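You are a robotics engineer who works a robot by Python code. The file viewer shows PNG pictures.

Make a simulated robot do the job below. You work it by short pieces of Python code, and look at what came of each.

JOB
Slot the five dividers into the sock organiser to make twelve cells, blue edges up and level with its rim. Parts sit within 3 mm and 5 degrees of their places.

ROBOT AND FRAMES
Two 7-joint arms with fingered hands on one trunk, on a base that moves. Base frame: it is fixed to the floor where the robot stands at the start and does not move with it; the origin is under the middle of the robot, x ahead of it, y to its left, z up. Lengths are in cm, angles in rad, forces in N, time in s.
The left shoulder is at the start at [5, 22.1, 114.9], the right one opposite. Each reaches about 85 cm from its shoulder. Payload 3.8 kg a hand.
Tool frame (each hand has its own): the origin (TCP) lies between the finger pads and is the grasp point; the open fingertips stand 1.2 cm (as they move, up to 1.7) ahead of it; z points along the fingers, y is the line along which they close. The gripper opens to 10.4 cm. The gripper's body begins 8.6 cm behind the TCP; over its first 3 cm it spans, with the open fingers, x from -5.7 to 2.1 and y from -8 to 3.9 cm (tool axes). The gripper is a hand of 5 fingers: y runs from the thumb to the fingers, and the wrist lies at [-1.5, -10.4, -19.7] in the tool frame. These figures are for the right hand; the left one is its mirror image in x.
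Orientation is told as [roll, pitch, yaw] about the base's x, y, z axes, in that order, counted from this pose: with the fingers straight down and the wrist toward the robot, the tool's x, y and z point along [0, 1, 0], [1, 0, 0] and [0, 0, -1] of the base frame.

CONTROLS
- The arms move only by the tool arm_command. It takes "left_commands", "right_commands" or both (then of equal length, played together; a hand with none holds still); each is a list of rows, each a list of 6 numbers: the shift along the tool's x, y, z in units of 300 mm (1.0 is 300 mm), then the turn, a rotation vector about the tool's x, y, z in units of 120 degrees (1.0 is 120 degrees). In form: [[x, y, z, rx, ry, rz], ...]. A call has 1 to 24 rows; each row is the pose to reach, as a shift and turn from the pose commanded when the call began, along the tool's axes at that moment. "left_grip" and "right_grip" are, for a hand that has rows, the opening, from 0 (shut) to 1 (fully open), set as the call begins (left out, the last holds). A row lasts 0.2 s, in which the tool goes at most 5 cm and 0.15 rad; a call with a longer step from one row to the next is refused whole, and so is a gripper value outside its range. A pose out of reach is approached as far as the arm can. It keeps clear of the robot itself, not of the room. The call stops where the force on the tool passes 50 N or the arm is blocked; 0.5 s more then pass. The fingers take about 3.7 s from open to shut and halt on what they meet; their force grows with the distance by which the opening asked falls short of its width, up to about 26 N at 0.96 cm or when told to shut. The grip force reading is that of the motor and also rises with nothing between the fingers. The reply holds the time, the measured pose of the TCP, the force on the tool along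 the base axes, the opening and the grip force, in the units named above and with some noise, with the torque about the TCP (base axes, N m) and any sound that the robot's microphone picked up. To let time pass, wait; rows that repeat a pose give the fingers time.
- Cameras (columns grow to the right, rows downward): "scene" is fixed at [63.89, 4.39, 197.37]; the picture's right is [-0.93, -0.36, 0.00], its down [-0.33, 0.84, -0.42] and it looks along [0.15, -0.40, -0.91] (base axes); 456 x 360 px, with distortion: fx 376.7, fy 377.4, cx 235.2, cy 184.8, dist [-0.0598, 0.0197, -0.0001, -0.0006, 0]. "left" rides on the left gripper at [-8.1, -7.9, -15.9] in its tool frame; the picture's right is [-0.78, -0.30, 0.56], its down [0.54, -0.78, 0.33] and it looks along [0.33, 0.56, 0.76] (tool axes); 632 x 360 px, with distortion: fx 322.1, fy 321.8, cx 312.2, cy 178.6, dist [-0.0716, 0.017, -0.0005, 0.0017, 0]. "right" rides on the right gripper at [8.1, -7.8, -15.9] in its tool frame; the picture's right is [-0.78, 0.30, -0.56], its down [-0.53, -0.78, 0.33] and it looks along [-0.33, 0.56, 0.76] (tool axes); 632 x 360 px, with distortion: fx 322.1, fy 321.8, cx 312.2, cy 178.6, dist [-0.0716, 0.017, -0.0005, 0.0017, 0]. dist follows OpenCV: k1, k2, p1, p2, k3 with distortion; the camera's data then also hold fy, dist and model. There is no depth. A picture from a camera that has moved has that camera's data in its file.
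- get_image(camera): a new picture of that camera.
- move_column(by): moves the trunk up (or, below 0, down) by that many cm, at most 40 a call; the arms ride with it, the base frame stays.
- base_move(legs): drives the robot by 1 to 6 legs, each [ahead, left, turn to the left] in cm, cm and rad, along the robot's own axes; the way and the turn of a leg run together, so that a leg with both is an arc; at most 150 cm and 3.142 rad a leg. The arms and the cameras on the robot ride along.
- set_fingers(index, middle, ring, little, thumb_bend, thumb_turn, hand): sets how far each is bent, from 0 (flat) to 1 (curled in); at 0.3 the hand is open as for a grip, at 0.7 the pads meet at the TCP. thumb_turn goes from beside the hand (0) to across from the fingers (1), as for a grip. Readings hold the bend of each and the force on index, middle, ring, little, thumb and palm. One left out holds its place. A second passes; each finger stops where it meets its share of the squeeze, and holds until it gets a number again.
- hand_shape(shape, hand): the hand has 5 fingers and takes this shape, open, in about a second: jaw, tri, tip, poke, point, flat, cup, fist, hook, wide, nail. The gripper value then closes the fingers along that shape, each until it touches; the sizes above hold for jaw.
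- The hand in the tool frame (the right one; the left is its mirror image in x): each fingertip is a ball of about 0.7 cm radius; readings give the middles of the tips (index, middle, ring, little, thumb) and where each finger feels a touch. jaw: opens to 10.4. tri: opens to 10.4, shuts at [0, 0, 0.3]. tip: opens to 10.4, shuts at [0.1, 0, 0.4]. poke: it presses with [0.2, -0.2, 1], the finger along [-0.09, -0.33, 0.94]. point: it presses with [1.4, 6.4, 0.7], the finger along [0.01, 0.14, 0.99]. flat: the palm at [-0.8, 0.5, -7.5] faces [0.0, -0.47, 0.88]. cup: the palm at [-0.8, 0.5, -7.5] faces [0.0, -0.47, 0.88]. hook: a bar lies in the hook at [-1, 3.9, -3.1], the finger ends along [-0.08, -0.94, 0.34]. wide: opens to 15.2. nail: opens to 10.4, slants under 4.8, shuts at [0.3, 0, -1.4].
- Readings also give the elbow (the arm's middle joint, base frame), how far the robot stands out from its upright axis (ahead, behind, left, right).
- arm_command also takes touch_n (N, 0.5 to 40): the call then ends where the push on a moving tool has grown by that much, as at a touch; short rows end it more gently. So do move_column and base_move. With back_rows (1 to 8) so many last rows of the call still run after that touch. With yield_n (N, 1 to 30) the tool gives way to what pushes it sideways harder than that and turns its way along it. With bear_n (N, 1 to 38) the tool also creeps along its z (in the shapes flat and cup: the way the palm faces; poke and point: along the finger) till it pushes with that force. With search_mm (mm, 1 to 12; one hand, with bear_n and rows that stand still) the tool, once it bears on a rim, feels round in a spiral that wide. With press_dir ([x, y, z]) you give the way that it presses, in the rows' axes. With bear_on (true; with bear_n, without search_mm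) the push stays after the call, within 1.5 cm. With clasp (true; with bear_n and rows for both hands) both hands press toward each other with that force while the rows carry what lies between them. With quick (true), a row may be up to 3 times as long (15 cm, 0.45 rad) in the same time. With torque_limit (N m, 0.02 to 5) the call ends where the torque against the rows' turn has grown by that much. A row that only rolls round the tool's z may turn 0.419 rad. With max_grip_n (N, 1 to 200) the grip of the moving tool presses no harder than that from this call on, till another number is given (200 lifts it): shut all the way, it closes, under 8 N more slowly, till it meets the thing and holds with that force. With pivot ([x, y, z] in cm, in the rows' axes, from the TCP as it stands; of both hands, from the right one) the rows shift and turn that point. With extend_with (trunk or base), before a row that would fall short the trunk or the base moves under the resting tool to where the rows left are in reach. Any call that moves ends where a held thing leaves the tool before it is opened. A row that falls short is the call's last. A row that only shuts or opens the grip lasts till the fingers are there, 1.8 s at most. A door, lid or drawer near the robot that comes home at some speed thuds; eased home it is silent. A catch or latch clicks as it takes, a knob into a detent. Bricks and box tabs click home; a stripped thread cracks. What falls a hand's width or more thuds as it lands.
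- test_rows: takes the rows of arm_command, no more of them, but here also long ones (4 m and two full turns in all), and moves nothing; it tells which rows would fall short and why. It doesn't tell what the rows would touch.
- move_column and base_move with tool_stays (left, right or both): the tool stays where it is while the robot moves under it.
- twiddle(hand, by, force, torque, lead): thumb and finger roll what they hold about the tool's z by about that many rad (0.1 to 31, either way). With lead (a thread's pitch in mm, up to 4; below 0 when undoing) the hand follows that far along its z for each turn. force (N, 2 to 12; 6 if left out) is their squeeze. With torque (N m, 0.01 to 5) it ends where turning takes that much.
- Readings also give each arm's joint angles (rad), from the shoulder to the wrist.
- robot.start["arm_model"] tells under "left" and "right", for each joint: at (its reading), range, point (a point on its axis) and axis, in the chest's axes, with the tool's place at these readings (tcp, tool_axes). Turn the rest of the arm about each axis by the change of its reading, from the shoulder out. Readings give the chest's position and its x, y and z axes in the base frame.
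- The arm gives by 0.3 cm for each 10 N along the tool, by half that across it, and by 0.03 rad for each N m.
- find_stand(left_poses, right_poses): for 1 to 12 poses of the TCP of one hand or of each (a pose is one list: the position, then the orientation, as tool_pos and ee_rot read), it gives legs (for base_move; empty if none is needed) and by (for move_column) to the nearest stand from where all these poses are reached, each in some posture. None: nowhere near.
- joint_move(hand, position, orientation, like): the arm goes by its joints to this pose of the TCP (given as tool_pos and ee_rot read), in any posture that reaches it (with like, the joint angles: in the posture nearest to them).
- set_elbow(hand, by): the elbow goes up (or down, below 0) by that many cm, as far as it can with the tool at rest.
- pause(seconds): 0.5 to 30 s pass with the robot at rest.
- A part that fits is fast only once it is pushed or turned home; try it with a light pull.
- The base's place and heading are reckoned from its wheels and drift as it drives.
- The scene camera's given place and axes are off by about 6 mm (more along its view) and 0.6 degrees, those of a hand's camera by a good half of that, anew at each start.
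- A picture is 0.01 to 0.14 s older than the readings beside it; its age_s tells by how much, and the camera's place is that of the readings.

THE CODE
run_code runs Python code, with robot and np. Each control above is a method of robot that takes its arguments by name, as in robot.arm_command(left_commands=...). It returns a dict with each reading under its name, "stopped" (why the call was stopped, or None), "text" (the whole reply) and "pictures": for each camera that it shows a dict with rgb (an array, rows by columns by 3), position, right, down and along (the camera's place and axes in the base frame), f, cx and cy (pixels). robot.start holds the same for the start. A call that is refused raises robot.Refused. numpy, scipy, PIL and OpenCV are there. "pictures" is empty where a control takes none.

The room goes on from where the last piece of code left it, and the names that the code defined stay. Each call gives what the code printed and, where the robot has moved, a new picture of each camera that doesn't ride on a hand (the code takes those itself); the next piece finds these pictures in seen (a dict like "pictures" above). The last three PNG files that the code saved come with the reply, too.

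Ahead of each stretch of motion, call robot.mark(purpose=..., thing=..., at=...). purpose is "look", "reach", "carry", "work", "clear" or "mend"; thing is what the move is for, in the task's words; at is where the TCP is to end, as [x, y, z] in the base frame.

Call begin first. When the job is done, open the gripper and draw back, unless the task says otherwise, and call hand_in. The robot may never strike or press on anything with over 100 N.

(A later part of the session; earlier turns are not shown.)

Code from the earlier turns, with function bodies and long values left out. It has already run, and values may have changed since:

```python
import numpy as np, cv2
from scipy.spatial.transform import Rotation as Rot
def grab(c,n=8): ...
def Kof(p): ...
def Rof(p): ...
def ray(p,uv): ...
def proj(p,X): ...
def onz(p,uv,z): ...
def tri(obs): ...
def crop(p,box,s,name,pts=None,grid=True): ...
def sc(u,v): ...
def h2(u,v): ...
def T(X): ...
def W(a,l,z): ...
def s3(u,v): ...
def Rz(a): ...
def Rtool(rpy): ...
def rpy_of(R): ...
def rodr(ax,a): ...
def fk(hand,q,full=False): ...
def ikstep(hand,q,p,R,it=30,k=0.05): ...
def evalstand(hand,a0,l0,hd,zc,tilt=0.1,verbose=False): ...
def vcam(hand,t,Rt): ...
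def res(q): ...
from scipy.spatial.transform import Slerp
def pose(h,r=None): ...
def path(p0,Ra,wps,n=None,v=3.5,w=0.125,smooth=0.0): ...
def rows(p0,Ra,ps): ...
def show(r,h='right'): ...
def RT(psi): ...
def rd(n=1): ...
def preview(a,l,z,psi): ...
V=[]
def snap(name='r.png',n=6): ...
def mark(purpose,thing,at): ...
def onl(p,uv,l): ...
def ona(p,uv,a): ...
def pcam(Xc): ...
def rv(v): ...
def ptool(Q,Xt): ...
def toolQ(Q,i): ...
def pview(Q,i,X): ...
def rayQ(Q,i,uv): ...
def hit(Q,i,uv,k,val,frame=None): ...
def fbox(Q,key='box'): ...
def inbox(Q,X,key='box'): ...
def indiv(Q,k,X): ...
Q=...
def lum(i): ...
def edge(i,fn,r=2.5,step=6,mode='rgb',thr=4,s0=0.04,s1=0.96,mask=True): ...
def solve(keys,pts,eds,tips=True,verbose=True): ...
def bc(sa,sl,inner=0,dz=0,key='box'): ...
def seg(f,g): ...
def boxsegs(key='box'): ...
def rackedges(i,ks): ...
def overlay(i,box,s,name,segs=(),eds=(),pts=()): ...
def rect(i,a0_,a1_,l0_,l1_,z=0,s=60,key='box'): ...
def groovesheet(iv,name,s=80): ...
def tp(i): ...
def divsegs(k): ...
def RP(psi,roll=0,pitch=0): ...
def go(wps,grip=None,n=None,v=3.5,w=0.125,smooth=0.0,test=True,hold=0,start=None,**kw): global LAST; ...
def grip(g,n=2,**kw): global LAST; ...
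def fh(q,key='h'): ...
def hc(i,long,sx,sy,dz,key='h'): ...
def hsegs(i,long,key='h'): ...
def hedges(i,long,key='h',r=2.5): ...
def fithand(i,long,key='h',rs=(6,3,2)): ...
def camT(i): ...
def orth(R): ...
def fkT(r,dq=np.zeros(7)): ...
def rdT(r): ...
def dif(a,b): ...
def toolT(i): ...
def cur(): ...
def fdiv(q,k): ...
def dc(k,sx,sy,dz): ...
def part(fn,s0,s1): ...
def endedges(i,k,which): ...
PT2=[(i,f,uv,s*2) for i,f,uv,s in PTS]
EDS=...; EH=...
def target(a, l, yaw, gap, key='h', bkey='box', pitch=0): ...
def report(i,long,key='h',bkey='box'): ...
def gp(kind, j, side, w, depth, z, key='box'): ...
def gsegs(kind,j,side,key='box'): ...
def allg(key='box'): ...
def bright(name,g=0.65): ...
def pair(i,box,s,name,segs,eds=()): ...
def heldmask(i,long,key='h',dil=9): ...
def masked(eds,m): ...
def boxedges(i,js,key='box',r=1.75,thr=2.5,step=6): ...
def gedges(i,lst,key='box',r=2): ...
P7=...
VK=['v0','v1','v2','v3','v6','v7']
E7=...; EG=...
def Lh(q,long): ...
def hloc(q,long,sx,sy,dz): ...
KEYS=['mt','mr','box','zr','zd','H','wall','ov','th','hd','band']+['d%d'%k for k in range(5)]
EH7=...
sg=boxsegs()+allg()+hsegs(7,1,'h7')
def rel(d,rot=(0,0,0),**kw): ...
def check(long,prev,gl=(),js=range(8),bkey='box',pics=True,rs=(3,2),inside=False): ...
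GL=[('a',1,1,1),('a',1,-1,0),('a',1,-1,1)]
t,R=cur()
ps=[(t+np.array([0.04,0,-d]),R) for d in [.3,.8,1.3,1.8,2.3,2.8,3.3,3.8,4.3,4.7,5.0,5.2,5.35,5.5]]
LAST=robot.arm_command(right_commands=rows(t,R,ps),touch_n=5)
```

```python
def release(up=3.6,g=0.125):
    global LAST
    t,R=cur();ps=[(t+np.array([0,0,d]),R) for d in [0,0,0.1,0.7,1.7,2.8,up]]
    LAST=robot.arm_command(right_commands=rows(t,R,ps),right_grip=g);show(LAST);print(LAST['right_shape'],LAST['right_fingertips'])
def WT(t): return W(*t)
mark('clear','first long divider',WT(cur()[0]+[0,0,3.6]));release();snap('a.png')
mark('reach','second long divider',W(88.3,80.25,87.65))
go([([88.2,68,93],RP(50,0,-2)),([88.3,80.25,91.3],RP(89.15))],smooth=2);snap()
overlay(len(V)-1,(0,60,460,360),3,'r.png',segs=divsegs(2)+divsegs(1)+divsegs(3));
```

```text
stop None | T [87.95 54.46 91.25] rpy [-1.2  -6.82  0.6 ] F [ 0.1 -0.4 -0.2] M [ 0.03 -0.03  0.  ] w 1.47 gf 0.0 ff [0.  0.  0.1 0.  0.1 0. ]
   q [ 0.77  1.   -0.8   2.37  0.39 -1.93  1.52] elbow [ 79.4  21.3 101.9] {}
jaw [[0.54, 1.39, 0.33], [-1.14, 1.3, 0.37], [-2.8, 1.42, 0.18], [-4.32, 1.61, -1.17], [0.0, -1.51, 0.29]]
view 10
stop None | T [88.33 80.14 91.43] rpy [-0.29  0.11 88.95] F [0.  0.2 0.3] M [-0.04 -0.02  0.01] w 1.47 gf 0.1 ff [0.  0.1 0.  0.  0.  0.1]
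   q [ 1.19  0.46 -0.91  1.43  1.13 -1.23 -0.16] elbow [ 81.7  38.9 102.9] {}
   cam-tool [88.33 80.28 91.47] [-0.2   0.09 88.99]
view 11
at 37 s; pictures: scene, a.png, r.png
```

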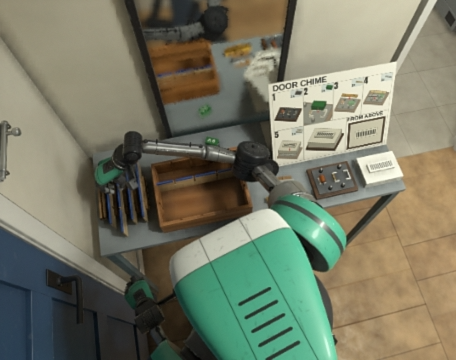

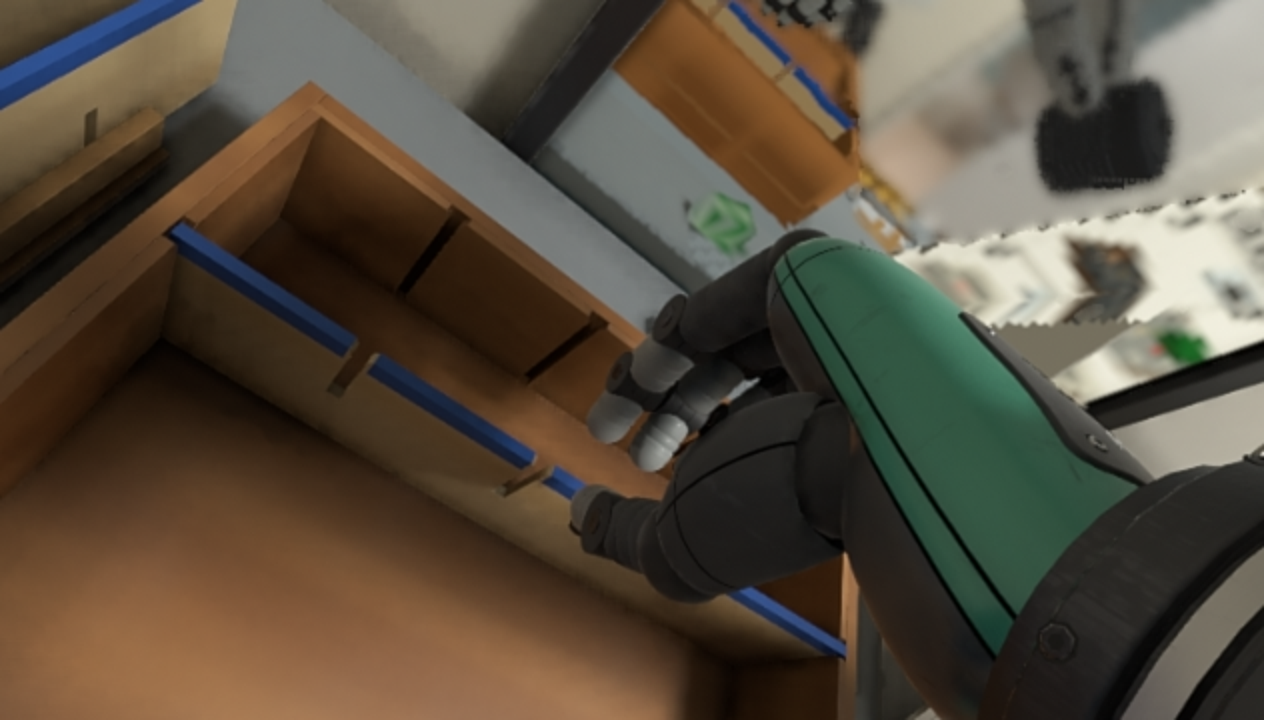

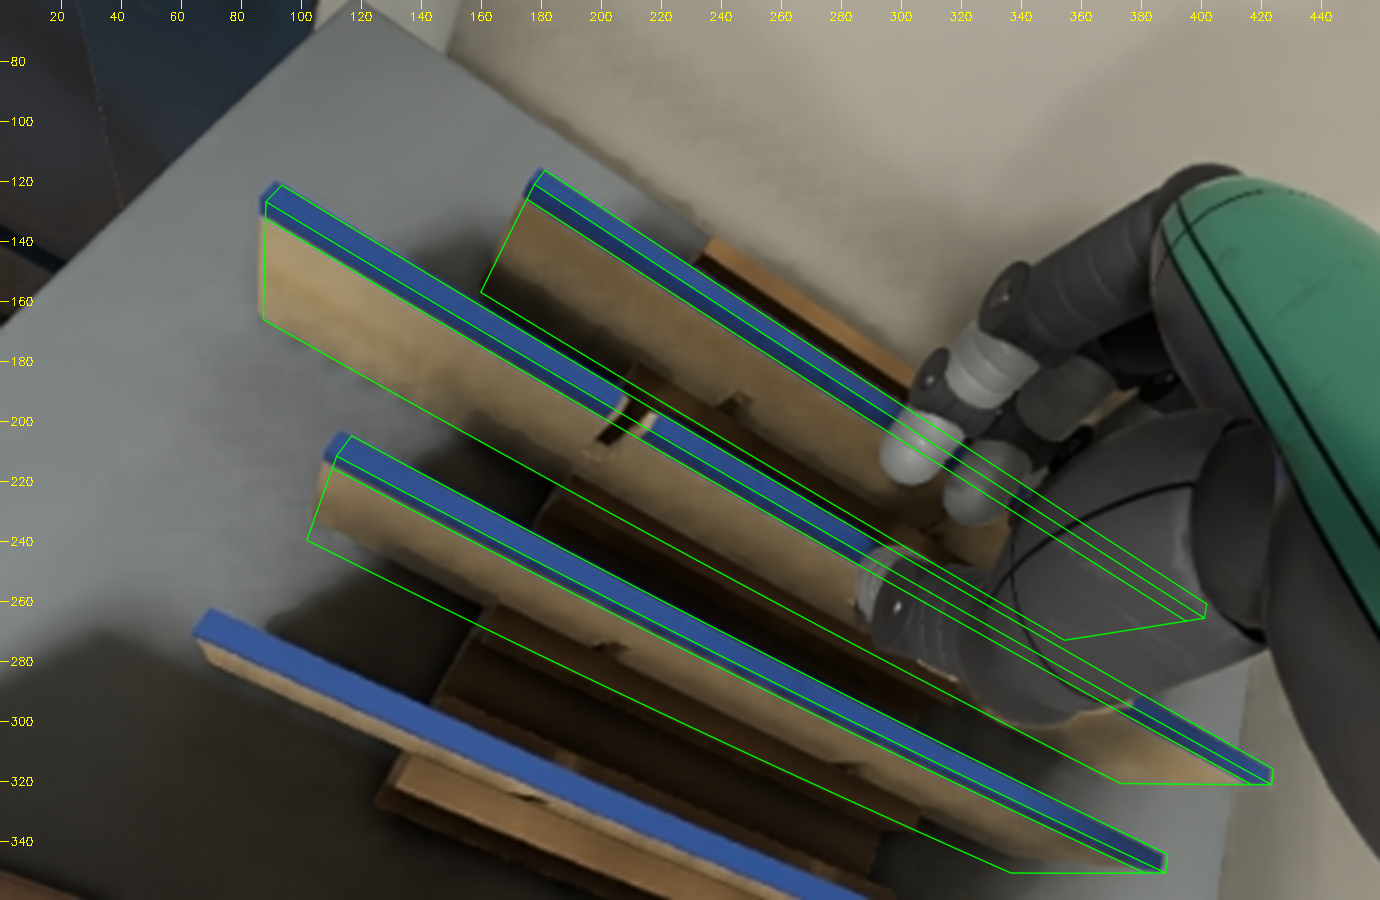

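```python
def pinch(b=0.76):
    global LAST
    LAST=robot.set_fingers(index=b,middle=b,thumb_bend=b,hand='right');show(LAST);print({k:LAST.get(k) for k in ['right_bend','right_fingertips','right_touch']})
r=go([([88.3,80.34,87.7],RP(89.15))],v=0.8,touch_n=4)
if r and not r['stopped'] and max(r['right_finger forces'])<1.5: pinch()
snap();
```

```text
stop stopped in row 7 (right hand): the force on the tool changed by as much as was asked; the commanded pose now lies on the row's line, as far along as the tool got | T [88.38 80.18 87.83] rpy [ 0.17 -0.29 88.66] F [ 0.8 -2.7  0.6] M [ 0.07  0.04 -0.08] w 1.38 gf 0.1 ff [0.  2.9 0.  0.  0.  0. ]
   q [ 1.13  0.46 -0.92  1.41  1.1  -1.16 -0.18] elbow [ 80.9  38.5 101.4] {}
   cam-tool [88.34 80.17 87.84] [ 0.19 -0.14 88.74]
view 12
at 40 s; pictures: scene, r.png
```

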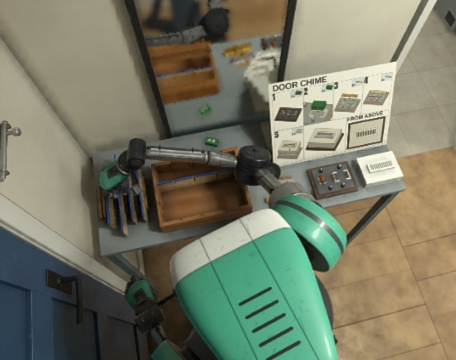

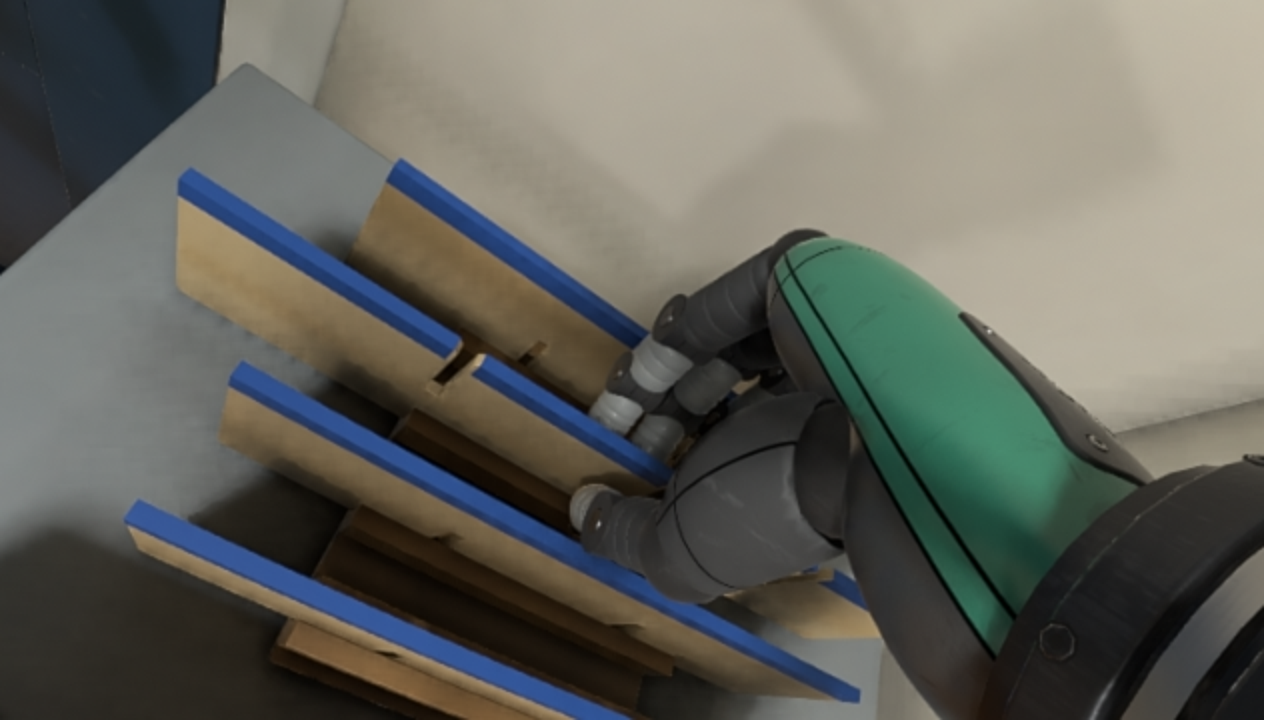

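```python
print(LAST.get('right_touch'),LAST['right_fingertips'])
pinch();snap()
Q['d3'][3]=0
overlay(len(V)-1,(0,60,460,360),3,'r.png',segs=divsegs(2)+divsegs(1)+divsegs(3)+divsegs(4));
```

```text
[None, [-1.11, 3.91, -0.98], None, None, None] [[0.54, 1.39, 0.33], [-1.1, 1.17, 0.45], [-2.8, 1.42, 0.18], [-4.32, 1.61, -1.17], [0.0, -1.51, 0.29]]
stop None | T [88.4  80.22 87.72] rpy [ 0.34  0.   88.89] F [-0.2 -0.1  0.5] M [-0.05 -0.    0.02] w 0.0 gf 14.5 ff [ 8.6  5.7  0.1  0.  14.7  0. ]
   q [ 1.13  0.45 -0.92  1.41  1.1  -1.17 -0.18] elbow [ 81.1  38.7 101.4] {}
{'right_bend': [0.71, 0.71, 0.65, 0.65, 0.71, 1.0], 'right_fingertips': [[0.63, 0.68, 0.17], [-1.01, 0.68, 0.17], [-2.8, 1.42, 0.18], [-4.32, 1.61, -1.17], [0.18, -0.75, 0.35]], 'right_touch': [[0.69, 0.18, 0.1], [-1.02, 0.2, 0.1], None, None, [0.18, -0.22, 0.27]]}
view 13
at 41 s; pictures: scene, r.png
```

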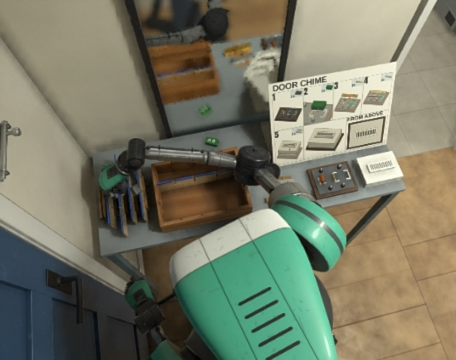

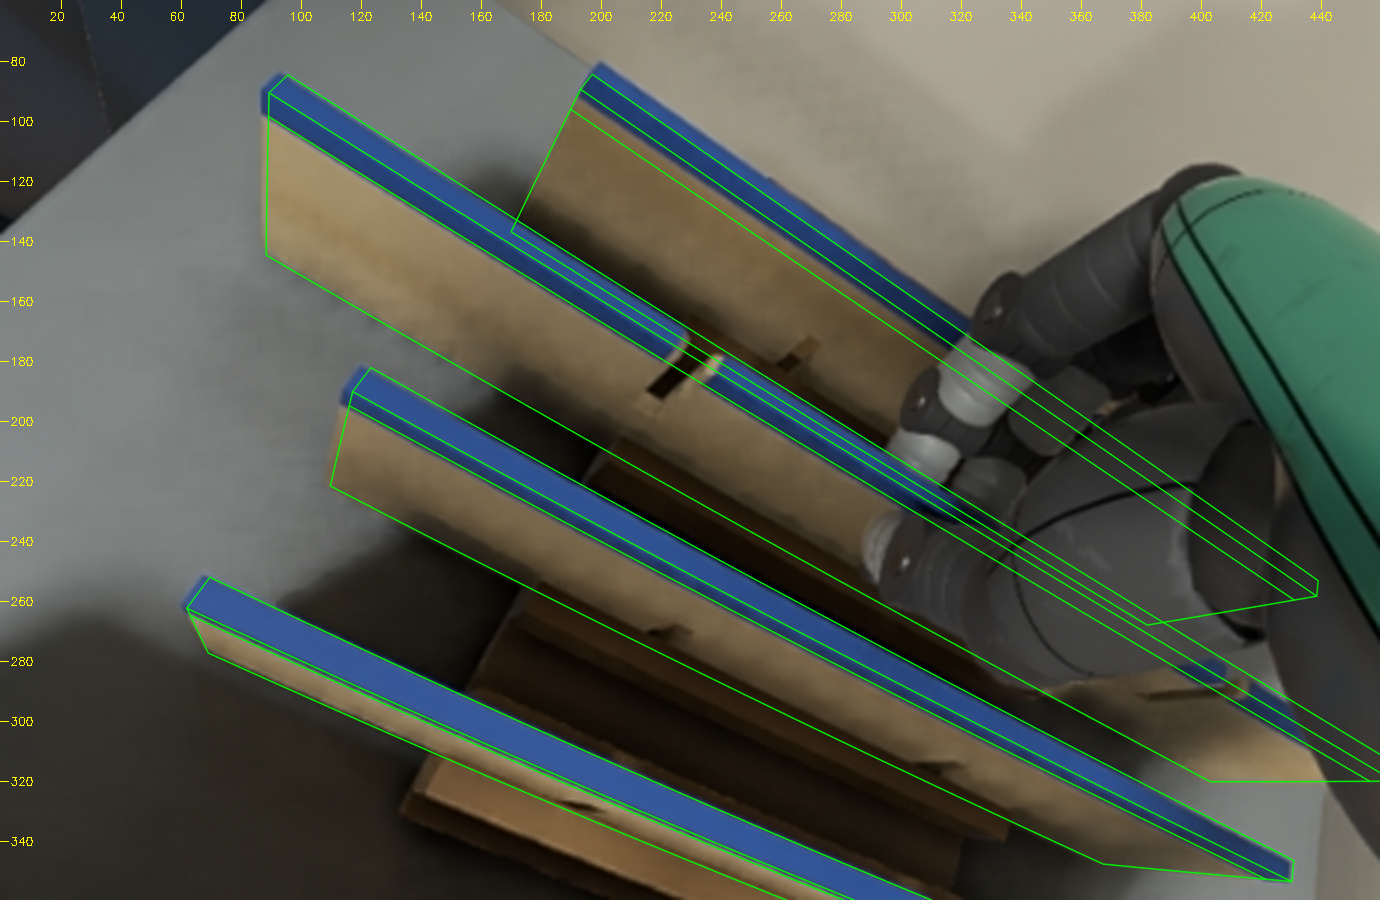

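```python
mark('carry','second long divider',W(81.25,54.3,87.8))
t,R=cur();go([(t+[0,0,7.9],R)],v=1.2);snap();print({k:LAST.get(k) for k in ['right_fingertips','right_touch']})
def inithand(long,x=0):
    i=len(V)-1;k='h%d'%i;best=None
    for roll in (-.2,-.1,0,.1):
        Q[k]=np.array([x,roll*1.5,-1.3,roll,0,0.])
        for r in (8,4,2.5): E=hedges(i,long,k,r);solve([k],[],E,verbose=False)
        E=hedges(i,long,k,1.5);sc_=sum(len(e[2]) for e in E)
        if best is None or sc_>best[0]: best=(sc_,Q[k].copy())
    Q[k]=best[1];E=fithand(i,long,k,rs=(2,));overlay(i,(60,50,460,350),3,'r.png',segs=hsegs(i,long,k),eds=E);return k
hk=inithand(1,-0.4)
```

```text
stop None | T [88.24 80.36 95.73] rpy [ 0.23 -0.11 88.89] F [ 0.4 -0.5 -0.7] M [-0.02 -0.02 -0.02] w 0.0 gf 14.0 ff [ 9.6  4.5  0.   0.  14.   0.1]
   q [ 1.25  0.44 -0.87  1.44  1.15 -1.31 -0.13] elbow [ 82.   39.5 104.4] {}
   cam-tool [88.22 80.35 95.79] [ 0.15 -0.08 88.88]
view 14
{'right_fingertips': [[0.66, 0.7, 0.1], [-1.01, 0.68, 0.17], [-2.8, 1.42, 0.18], [-4.32, 1.61, -1.17], [0.18, -0.75, 0.35]], 'right_touch': [[0.74, 0.19, 0.21], [-0.91, 0.17, 0.07], None, None, [0.14, -0.17, 0.24]]}
cost 12.0 n 103
  h14 [-0.2736 -0.2046 -1.1471 -0.093  -0.0019  0.0381] +- [0.064 0.039 0.064 0.003 0.006 0.003]
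  deg [-5.33 -0.11  2.18] [23, 29, 29, 8, 8]
at 43 s; pictures: scene, r.png
```

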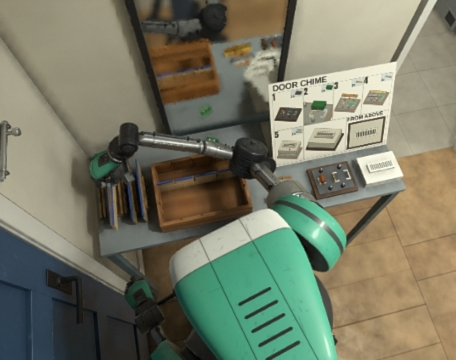

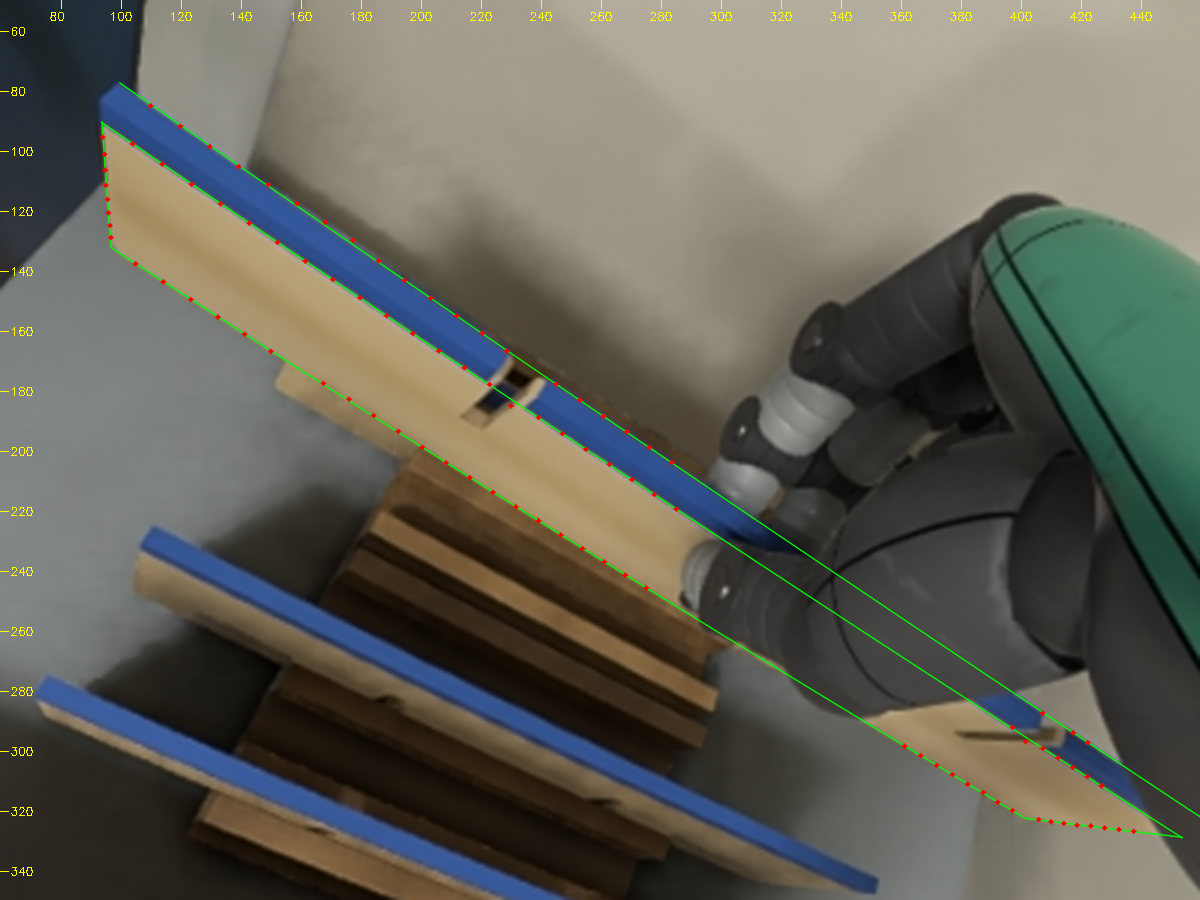

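```python
tg=target(-3.39,0,90,0.9,hk);print(tg[0],np.degrees(rpy_of(tg[1])))
t,R=cur();mid=(t*.5+tg[0]*.5+[0,0,.5],Slerp([0,1],Rot.from_matrix([R,tg[1]]))(.5).as_matrix())
r=go([mid,tg],smooth=1)
if r:
    snap();report(len(V)-1,1,hk)
    i=len(V)-1;overlay(i,(0,0,460,360),3,'a.png',segs=boxsegs()+allg()+hsegs(i,1,hk));bright('a.png')
```

```text
[81.16539768 54.03337479 94.81864477] [   0.20829122    5.32300392 -178.68955156]
stop None | T [81.27 53.85 94.77] rpy [   0.23    5.39 -178.18] F [ 0.1 -0.3 -0.1] M [0.01 0.04 0.05] w 0.0 gf 14.0 ff [ 9.6  4.5  0.   0.1 14.   0. ]
   q [ 1.2   0.98 -0.95  1.89  1.93 -1.87 -1.56] elbow [ 83.1  24.2 108.1] {}
   cam-tool [81.15 53.99 94.86] [   0.19    5.43 -178.11]
view 15
   near bottom [ -3.26 -13.77   0.93]
   far bottom [-3.54 13.69  0.94]
   near top [ -3.27 -13.77   6.89]
   far top [-3.55 13.69  6.9 ]
at 46 s; pictures: scene, r.png, a.png
```

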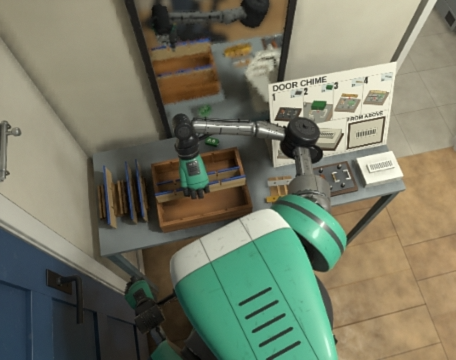

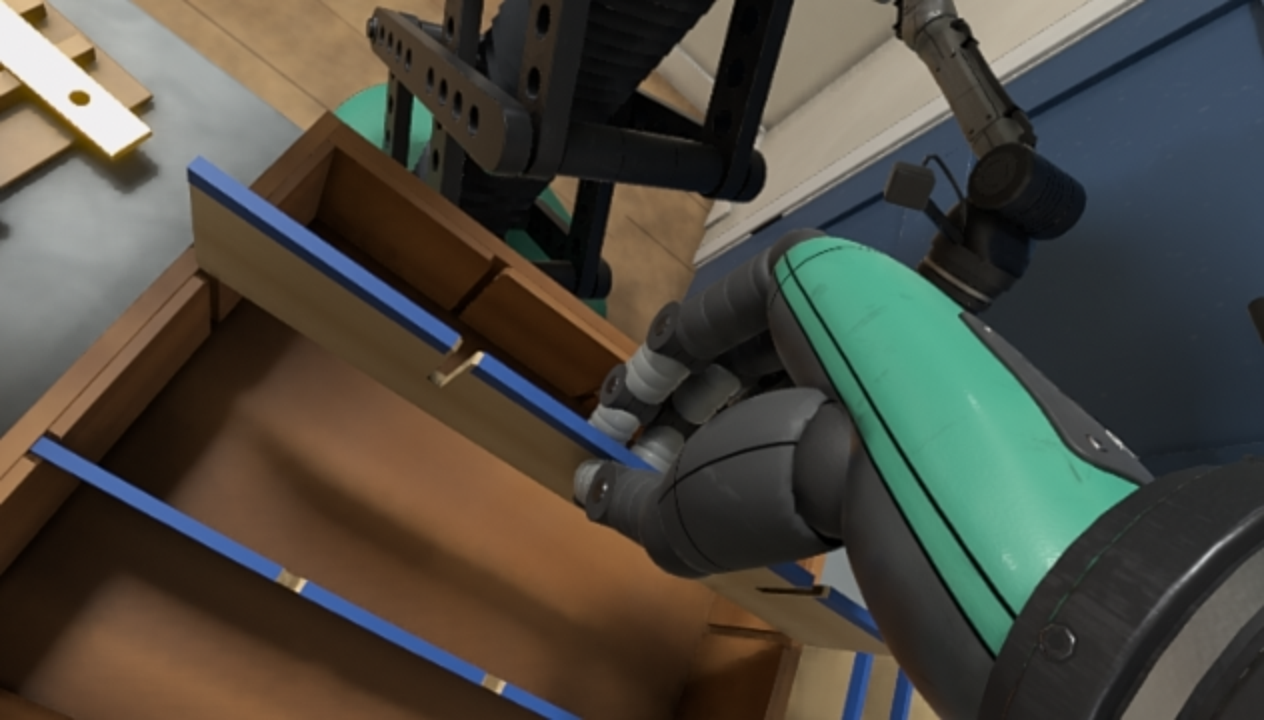

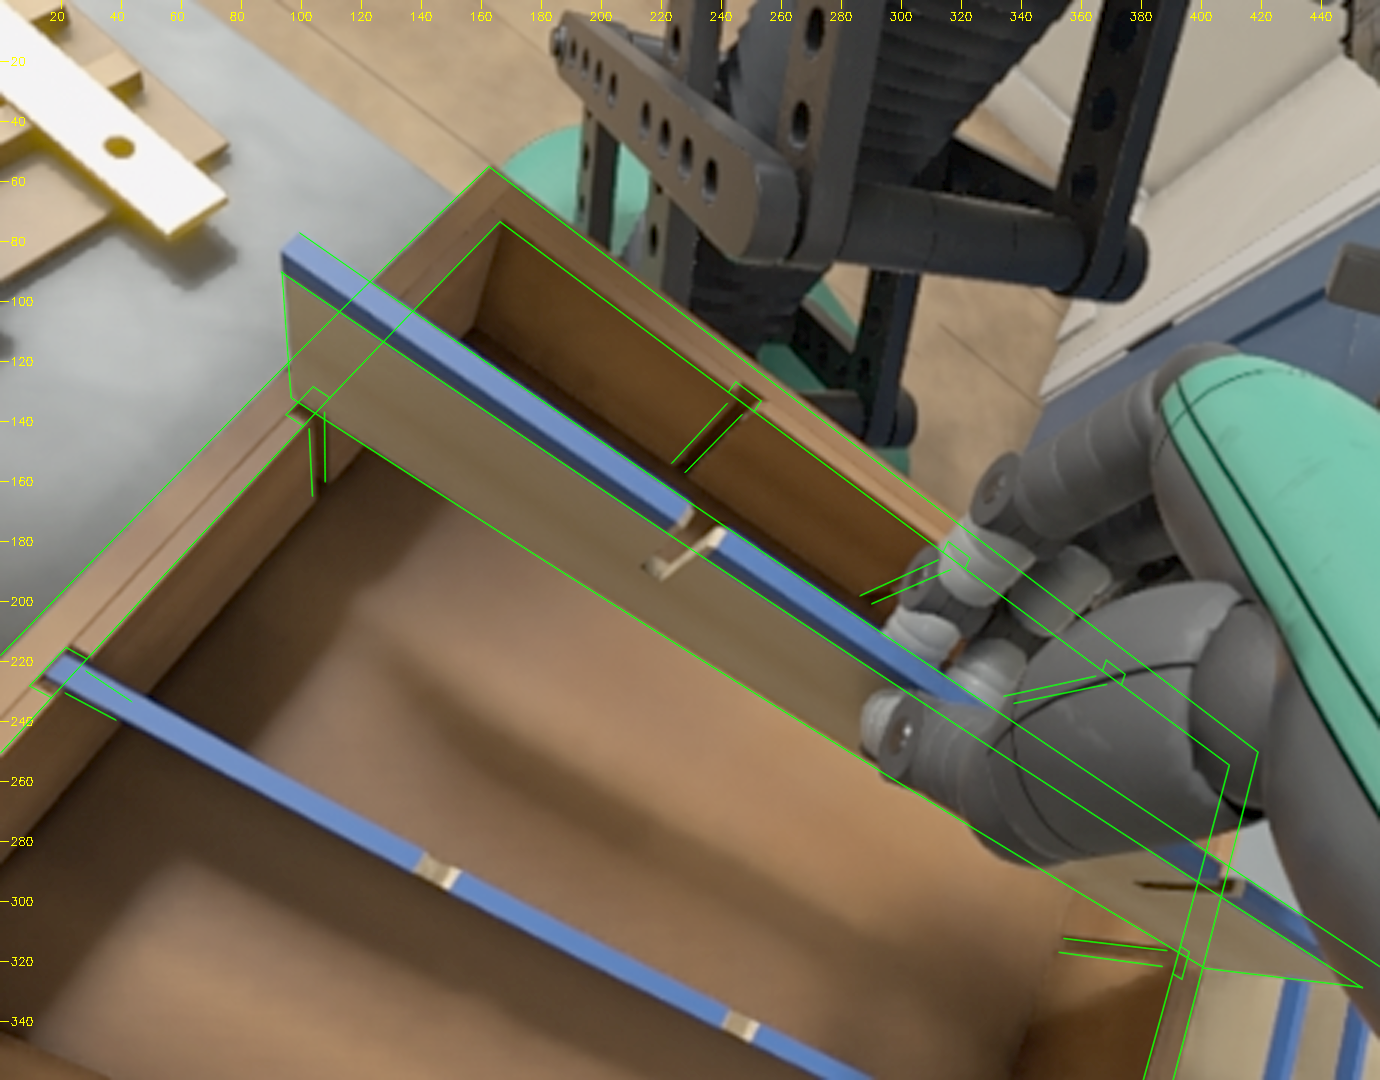

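```python
GL=[('a',0,1,0),('a',0,1,1),('a',0,-1,0),('a',0,-1,1)]
k,EH15,E15=check(1,hk,GL,[0,1,3,4,5,7],rs=(2.5,1.5))
overlay(15,(0,0,460,360),3,'a.png',eds=E15+EH15);bright('a.png')
tg=target(Q['ga'][0],0,90,0.9,k);print(dif(tg,toolQ(Q,15)).round(3))
```

```text
h [-0.32 -0.22 -1.15] [-5.68  0.03  2.18] [23, 27, 23, 7, 8] v [ 0.1  -0.04 -0.05] [-0.02 -0.08 -0.06]
   near bottom [ -3.2  -13.78   0.93]
   far bottom [-3.44 13.68  0.86]
   near top [ -3.18 -13.77   6.89]
   far top [-3.43 13.69  6.82]
[-0.095  0.042  0.003  0.135 -0.17  -0.515]
at 46 s; pictures: b.png, c.png, a.png
```

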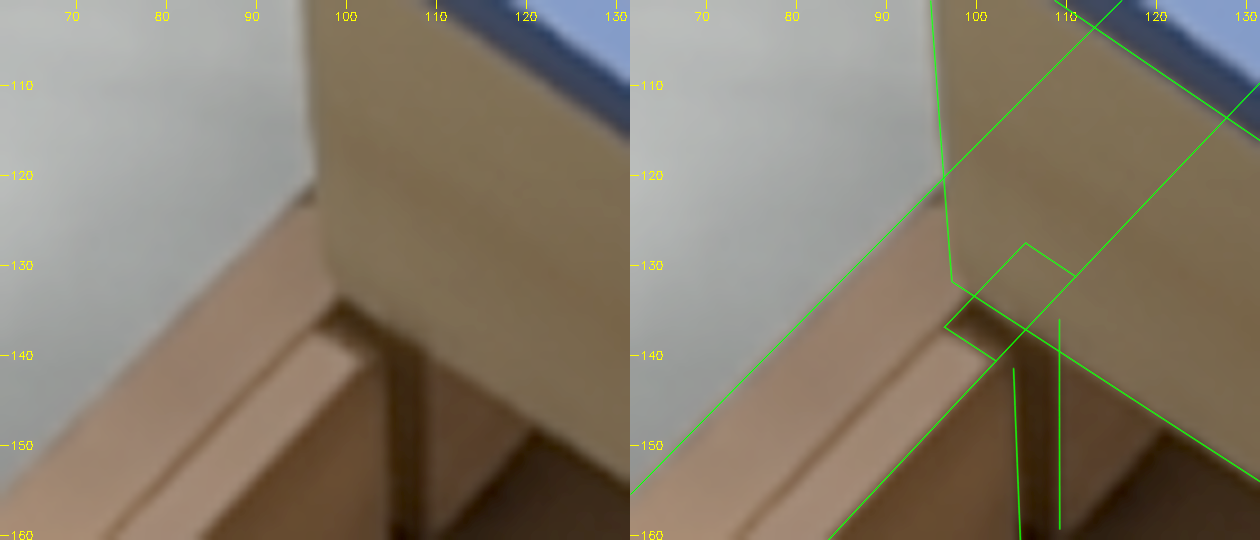

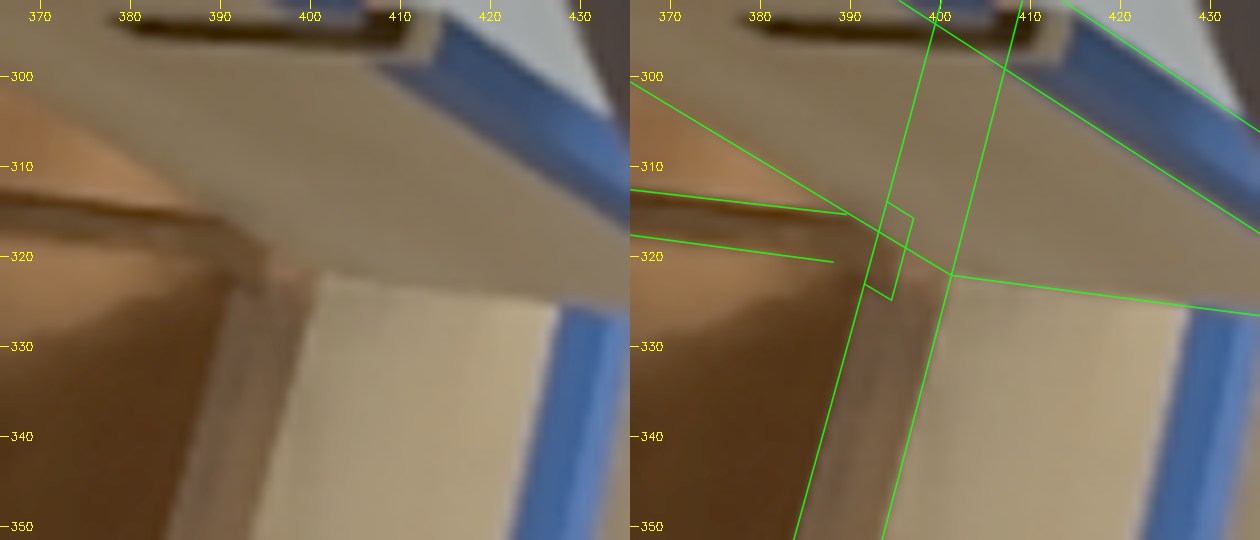

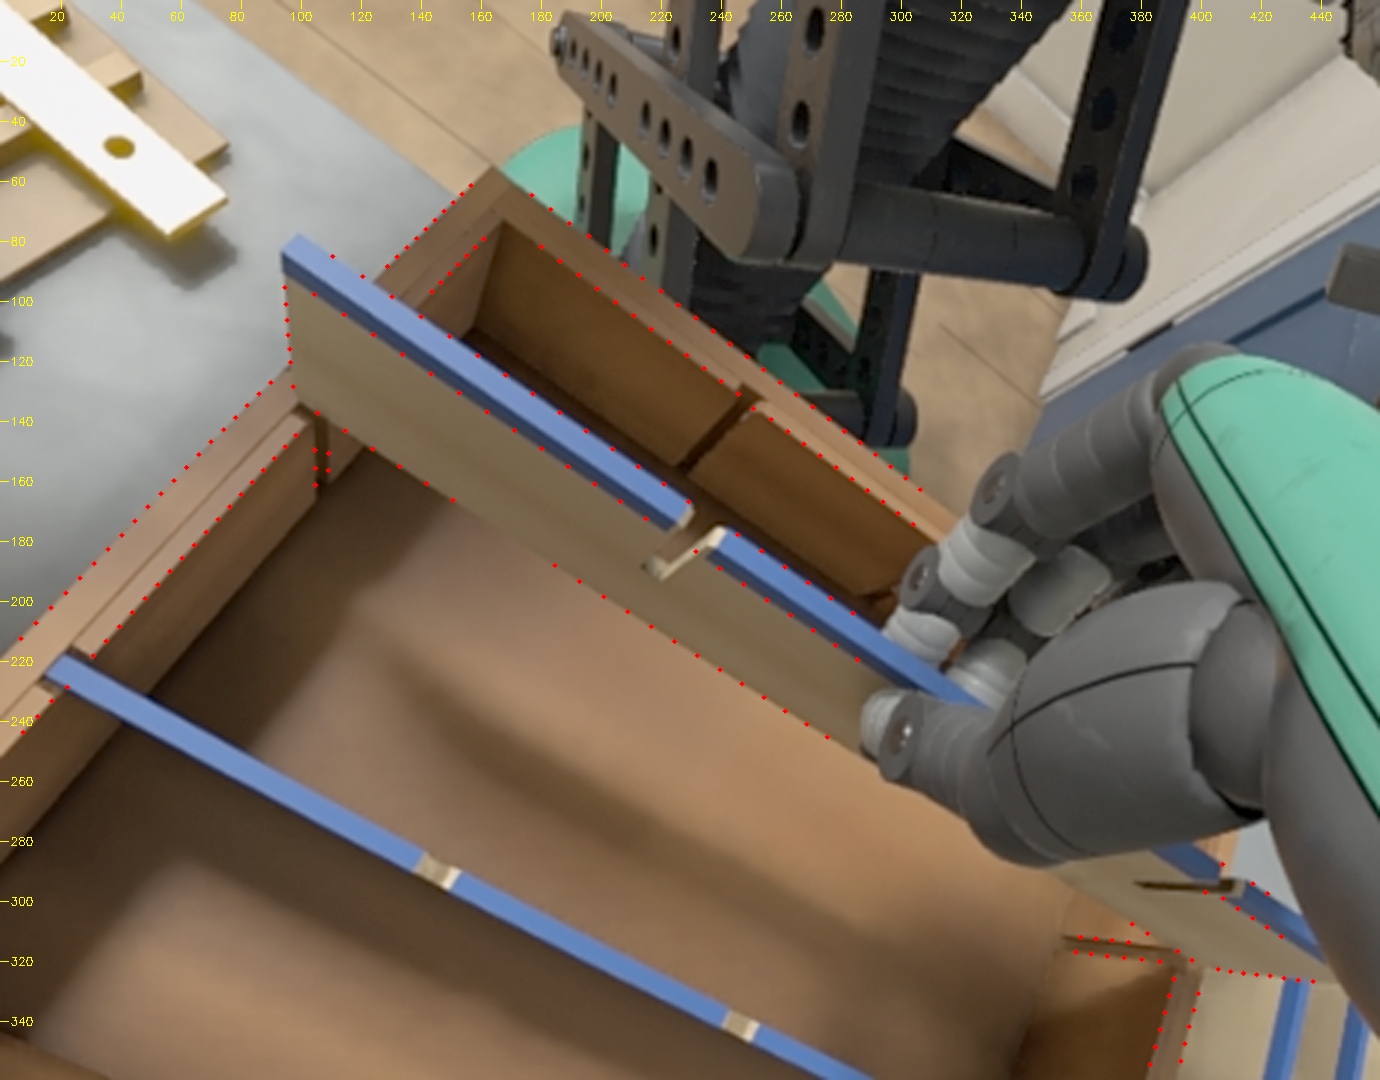

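```python
def enter(d,depths,touch=2,ramp=(.6,1)):
    global LAST
    t,R=cur();ps=[]
    for j,z in enumerate(depths):
        f=ramp[j] if j<len(ramp) else 1;ps.append((t+np.array([d[0]*f,d[1]*f,-z]),rv(np.radians(d[3:])*f)@R))
    LAST=robot.arm_command(right_commands=rows(t,R,ps),touch_n=touch);show(LAST);print('   moved',dif(cur(),(t,R)).round(2))
enter(dif(tg,toolQ(Q,15)),[.2,.45,.7,.95,1.2,1.5,1.8]);snap()
k,_,_=check(1,k,GL,[0,1,3,4,5,7],rs=(2.5,1.5))
```

```text
stop stopped in row 7 (right hand): the force on the tool changed by as much as was asked; the commanded pose now lies on the row's line, as far along as the tool got | T [81.11 54.06 92.99] rpy [   0.23    5.44 -178.69] F [-0.5 -1.1 -0.5] M [-0.04  0.    0.03] w 0.0 gf 14.2 ff [ 9.4  4.8  0.   0.1 14.   0. ]
   q [ 1.17  0.99 -0.96  1.88  1.9  -1.84 -1.58] elbow [ 82.7  24.2 107.3] {}
   moved [ 0.06  0.03 -1.71  0.01 -0.06 -0.6 ]
view 16
  h [-0.31 -0.26 -1.2 ] [-6.28 -1.14  2.2 ] [23, 29, 24, 8, 7] v [ 0.04 -0.04 -0.05] [-0.04 -0.03  0.  ]
   near bottom [ -3.35 -13.64  -1.  ]
   far bottom [-3.35 13.82 -0.51]
   near top [ -3.26 -13.74   4.96]
   far top [-3.27 13.72  5.45]
at 48 s; pictures: scene, r.png, b.png, c.png
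```

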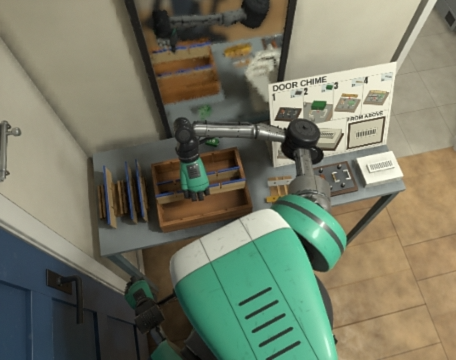

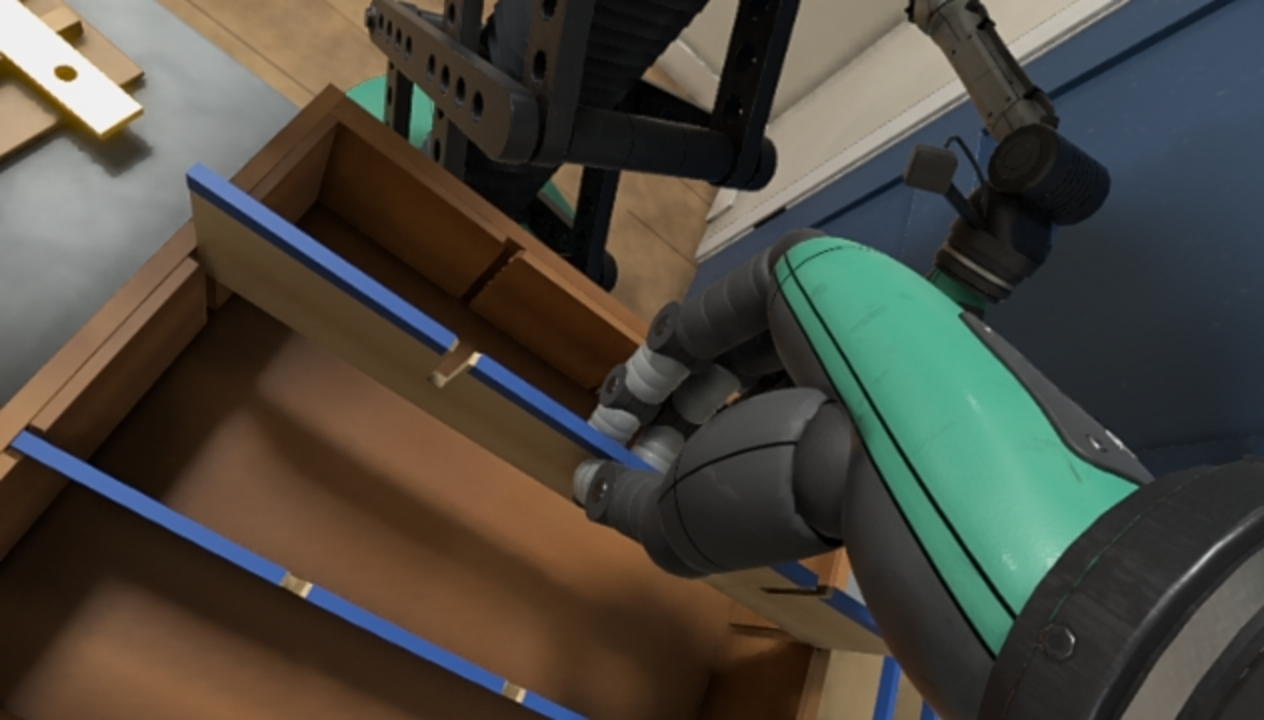

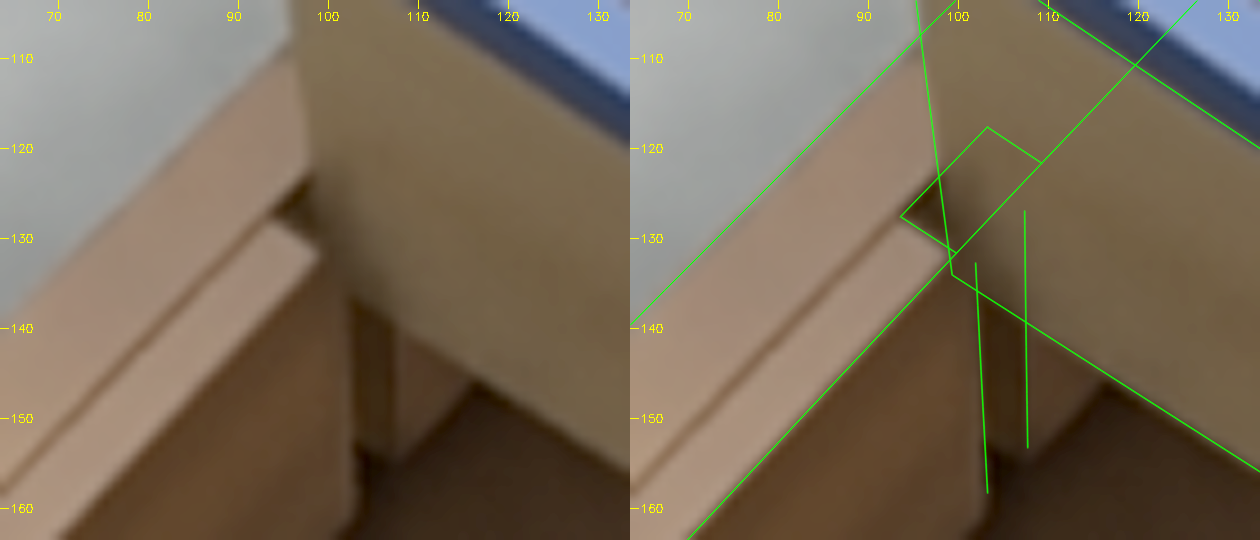

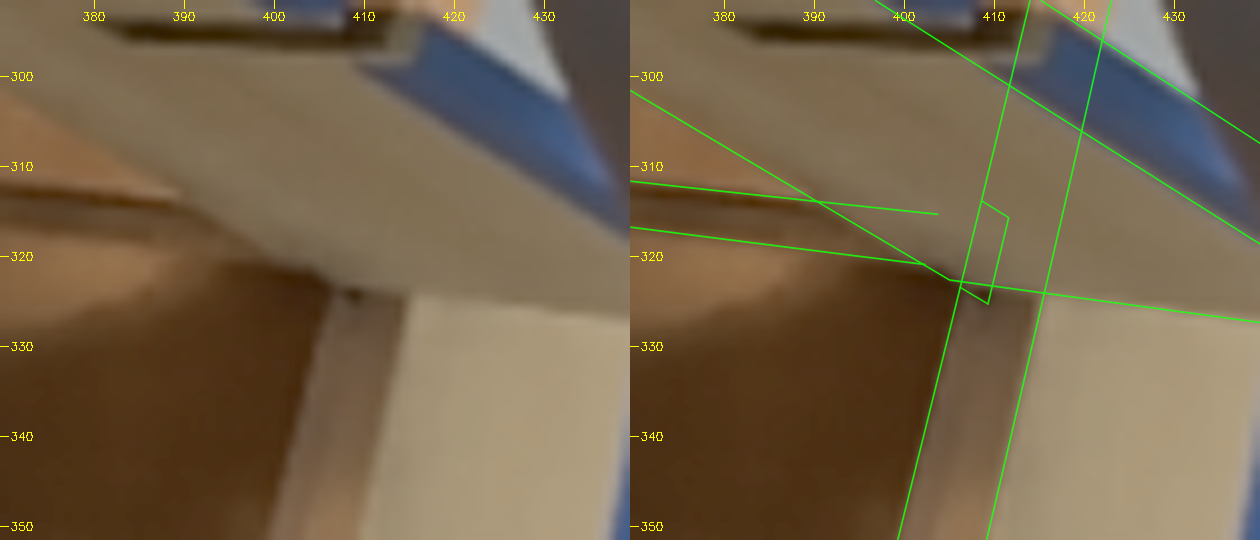

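```python
tg=target(Q['ga'][0]-0.02,0,90,-0.75,k);d=dif(tg,toolQ(Q,16));print(d.round(2))
enter(d,[.2,.5,.9,1.3,1.7,2.1],touch=3);snap()
k,_,_=check(1,k,GL,[0,1,3,4,5,7],rs=(3,1.5),pics=False)
```

```text
[-0.14 -0.01  0.01 -1.02 -0.77 -0.01]
stop stopped in row 4 (right hand): the force on the tool changed by as much as was asked; the commanded pose now lies on the row's line, as far along as the tool got | T [81.13 53.99 92.59] rpy [   1.03    6.25 -178.64] F [ 0.4 -1.9  1.3] M [-0.02  0.01  0.04] w 0.0 gf 14.1 ff [ 8.8  5.3  0.   0.  14.2  0.1]
   q [ 1.16  0.98 -0.97  1.89  1.88 -1.84 -1.57] elbow [ 83.3  24.3 107.3] {}
   moved [ 0.1  -0.03 -0.54 -0.77 -0.84 -0.17]
view 17
  h [-0.29 -0.3  -1.27] [-6.72 -2.67  2.13] [13, 18, 26, 7, 5] v [-0.09 -0.06  0.1 ] [-0.02  0.05  0.1 ]
   near bottom [ -3.3 -13.6  -1.5]
   far bottom [-3.34 13.85 -0.65]
   near top [ -3.25 -13.78   4.45]
   far top [-3.29 13.67  5.31]
at 50 s; pictures: scene, r.png
```

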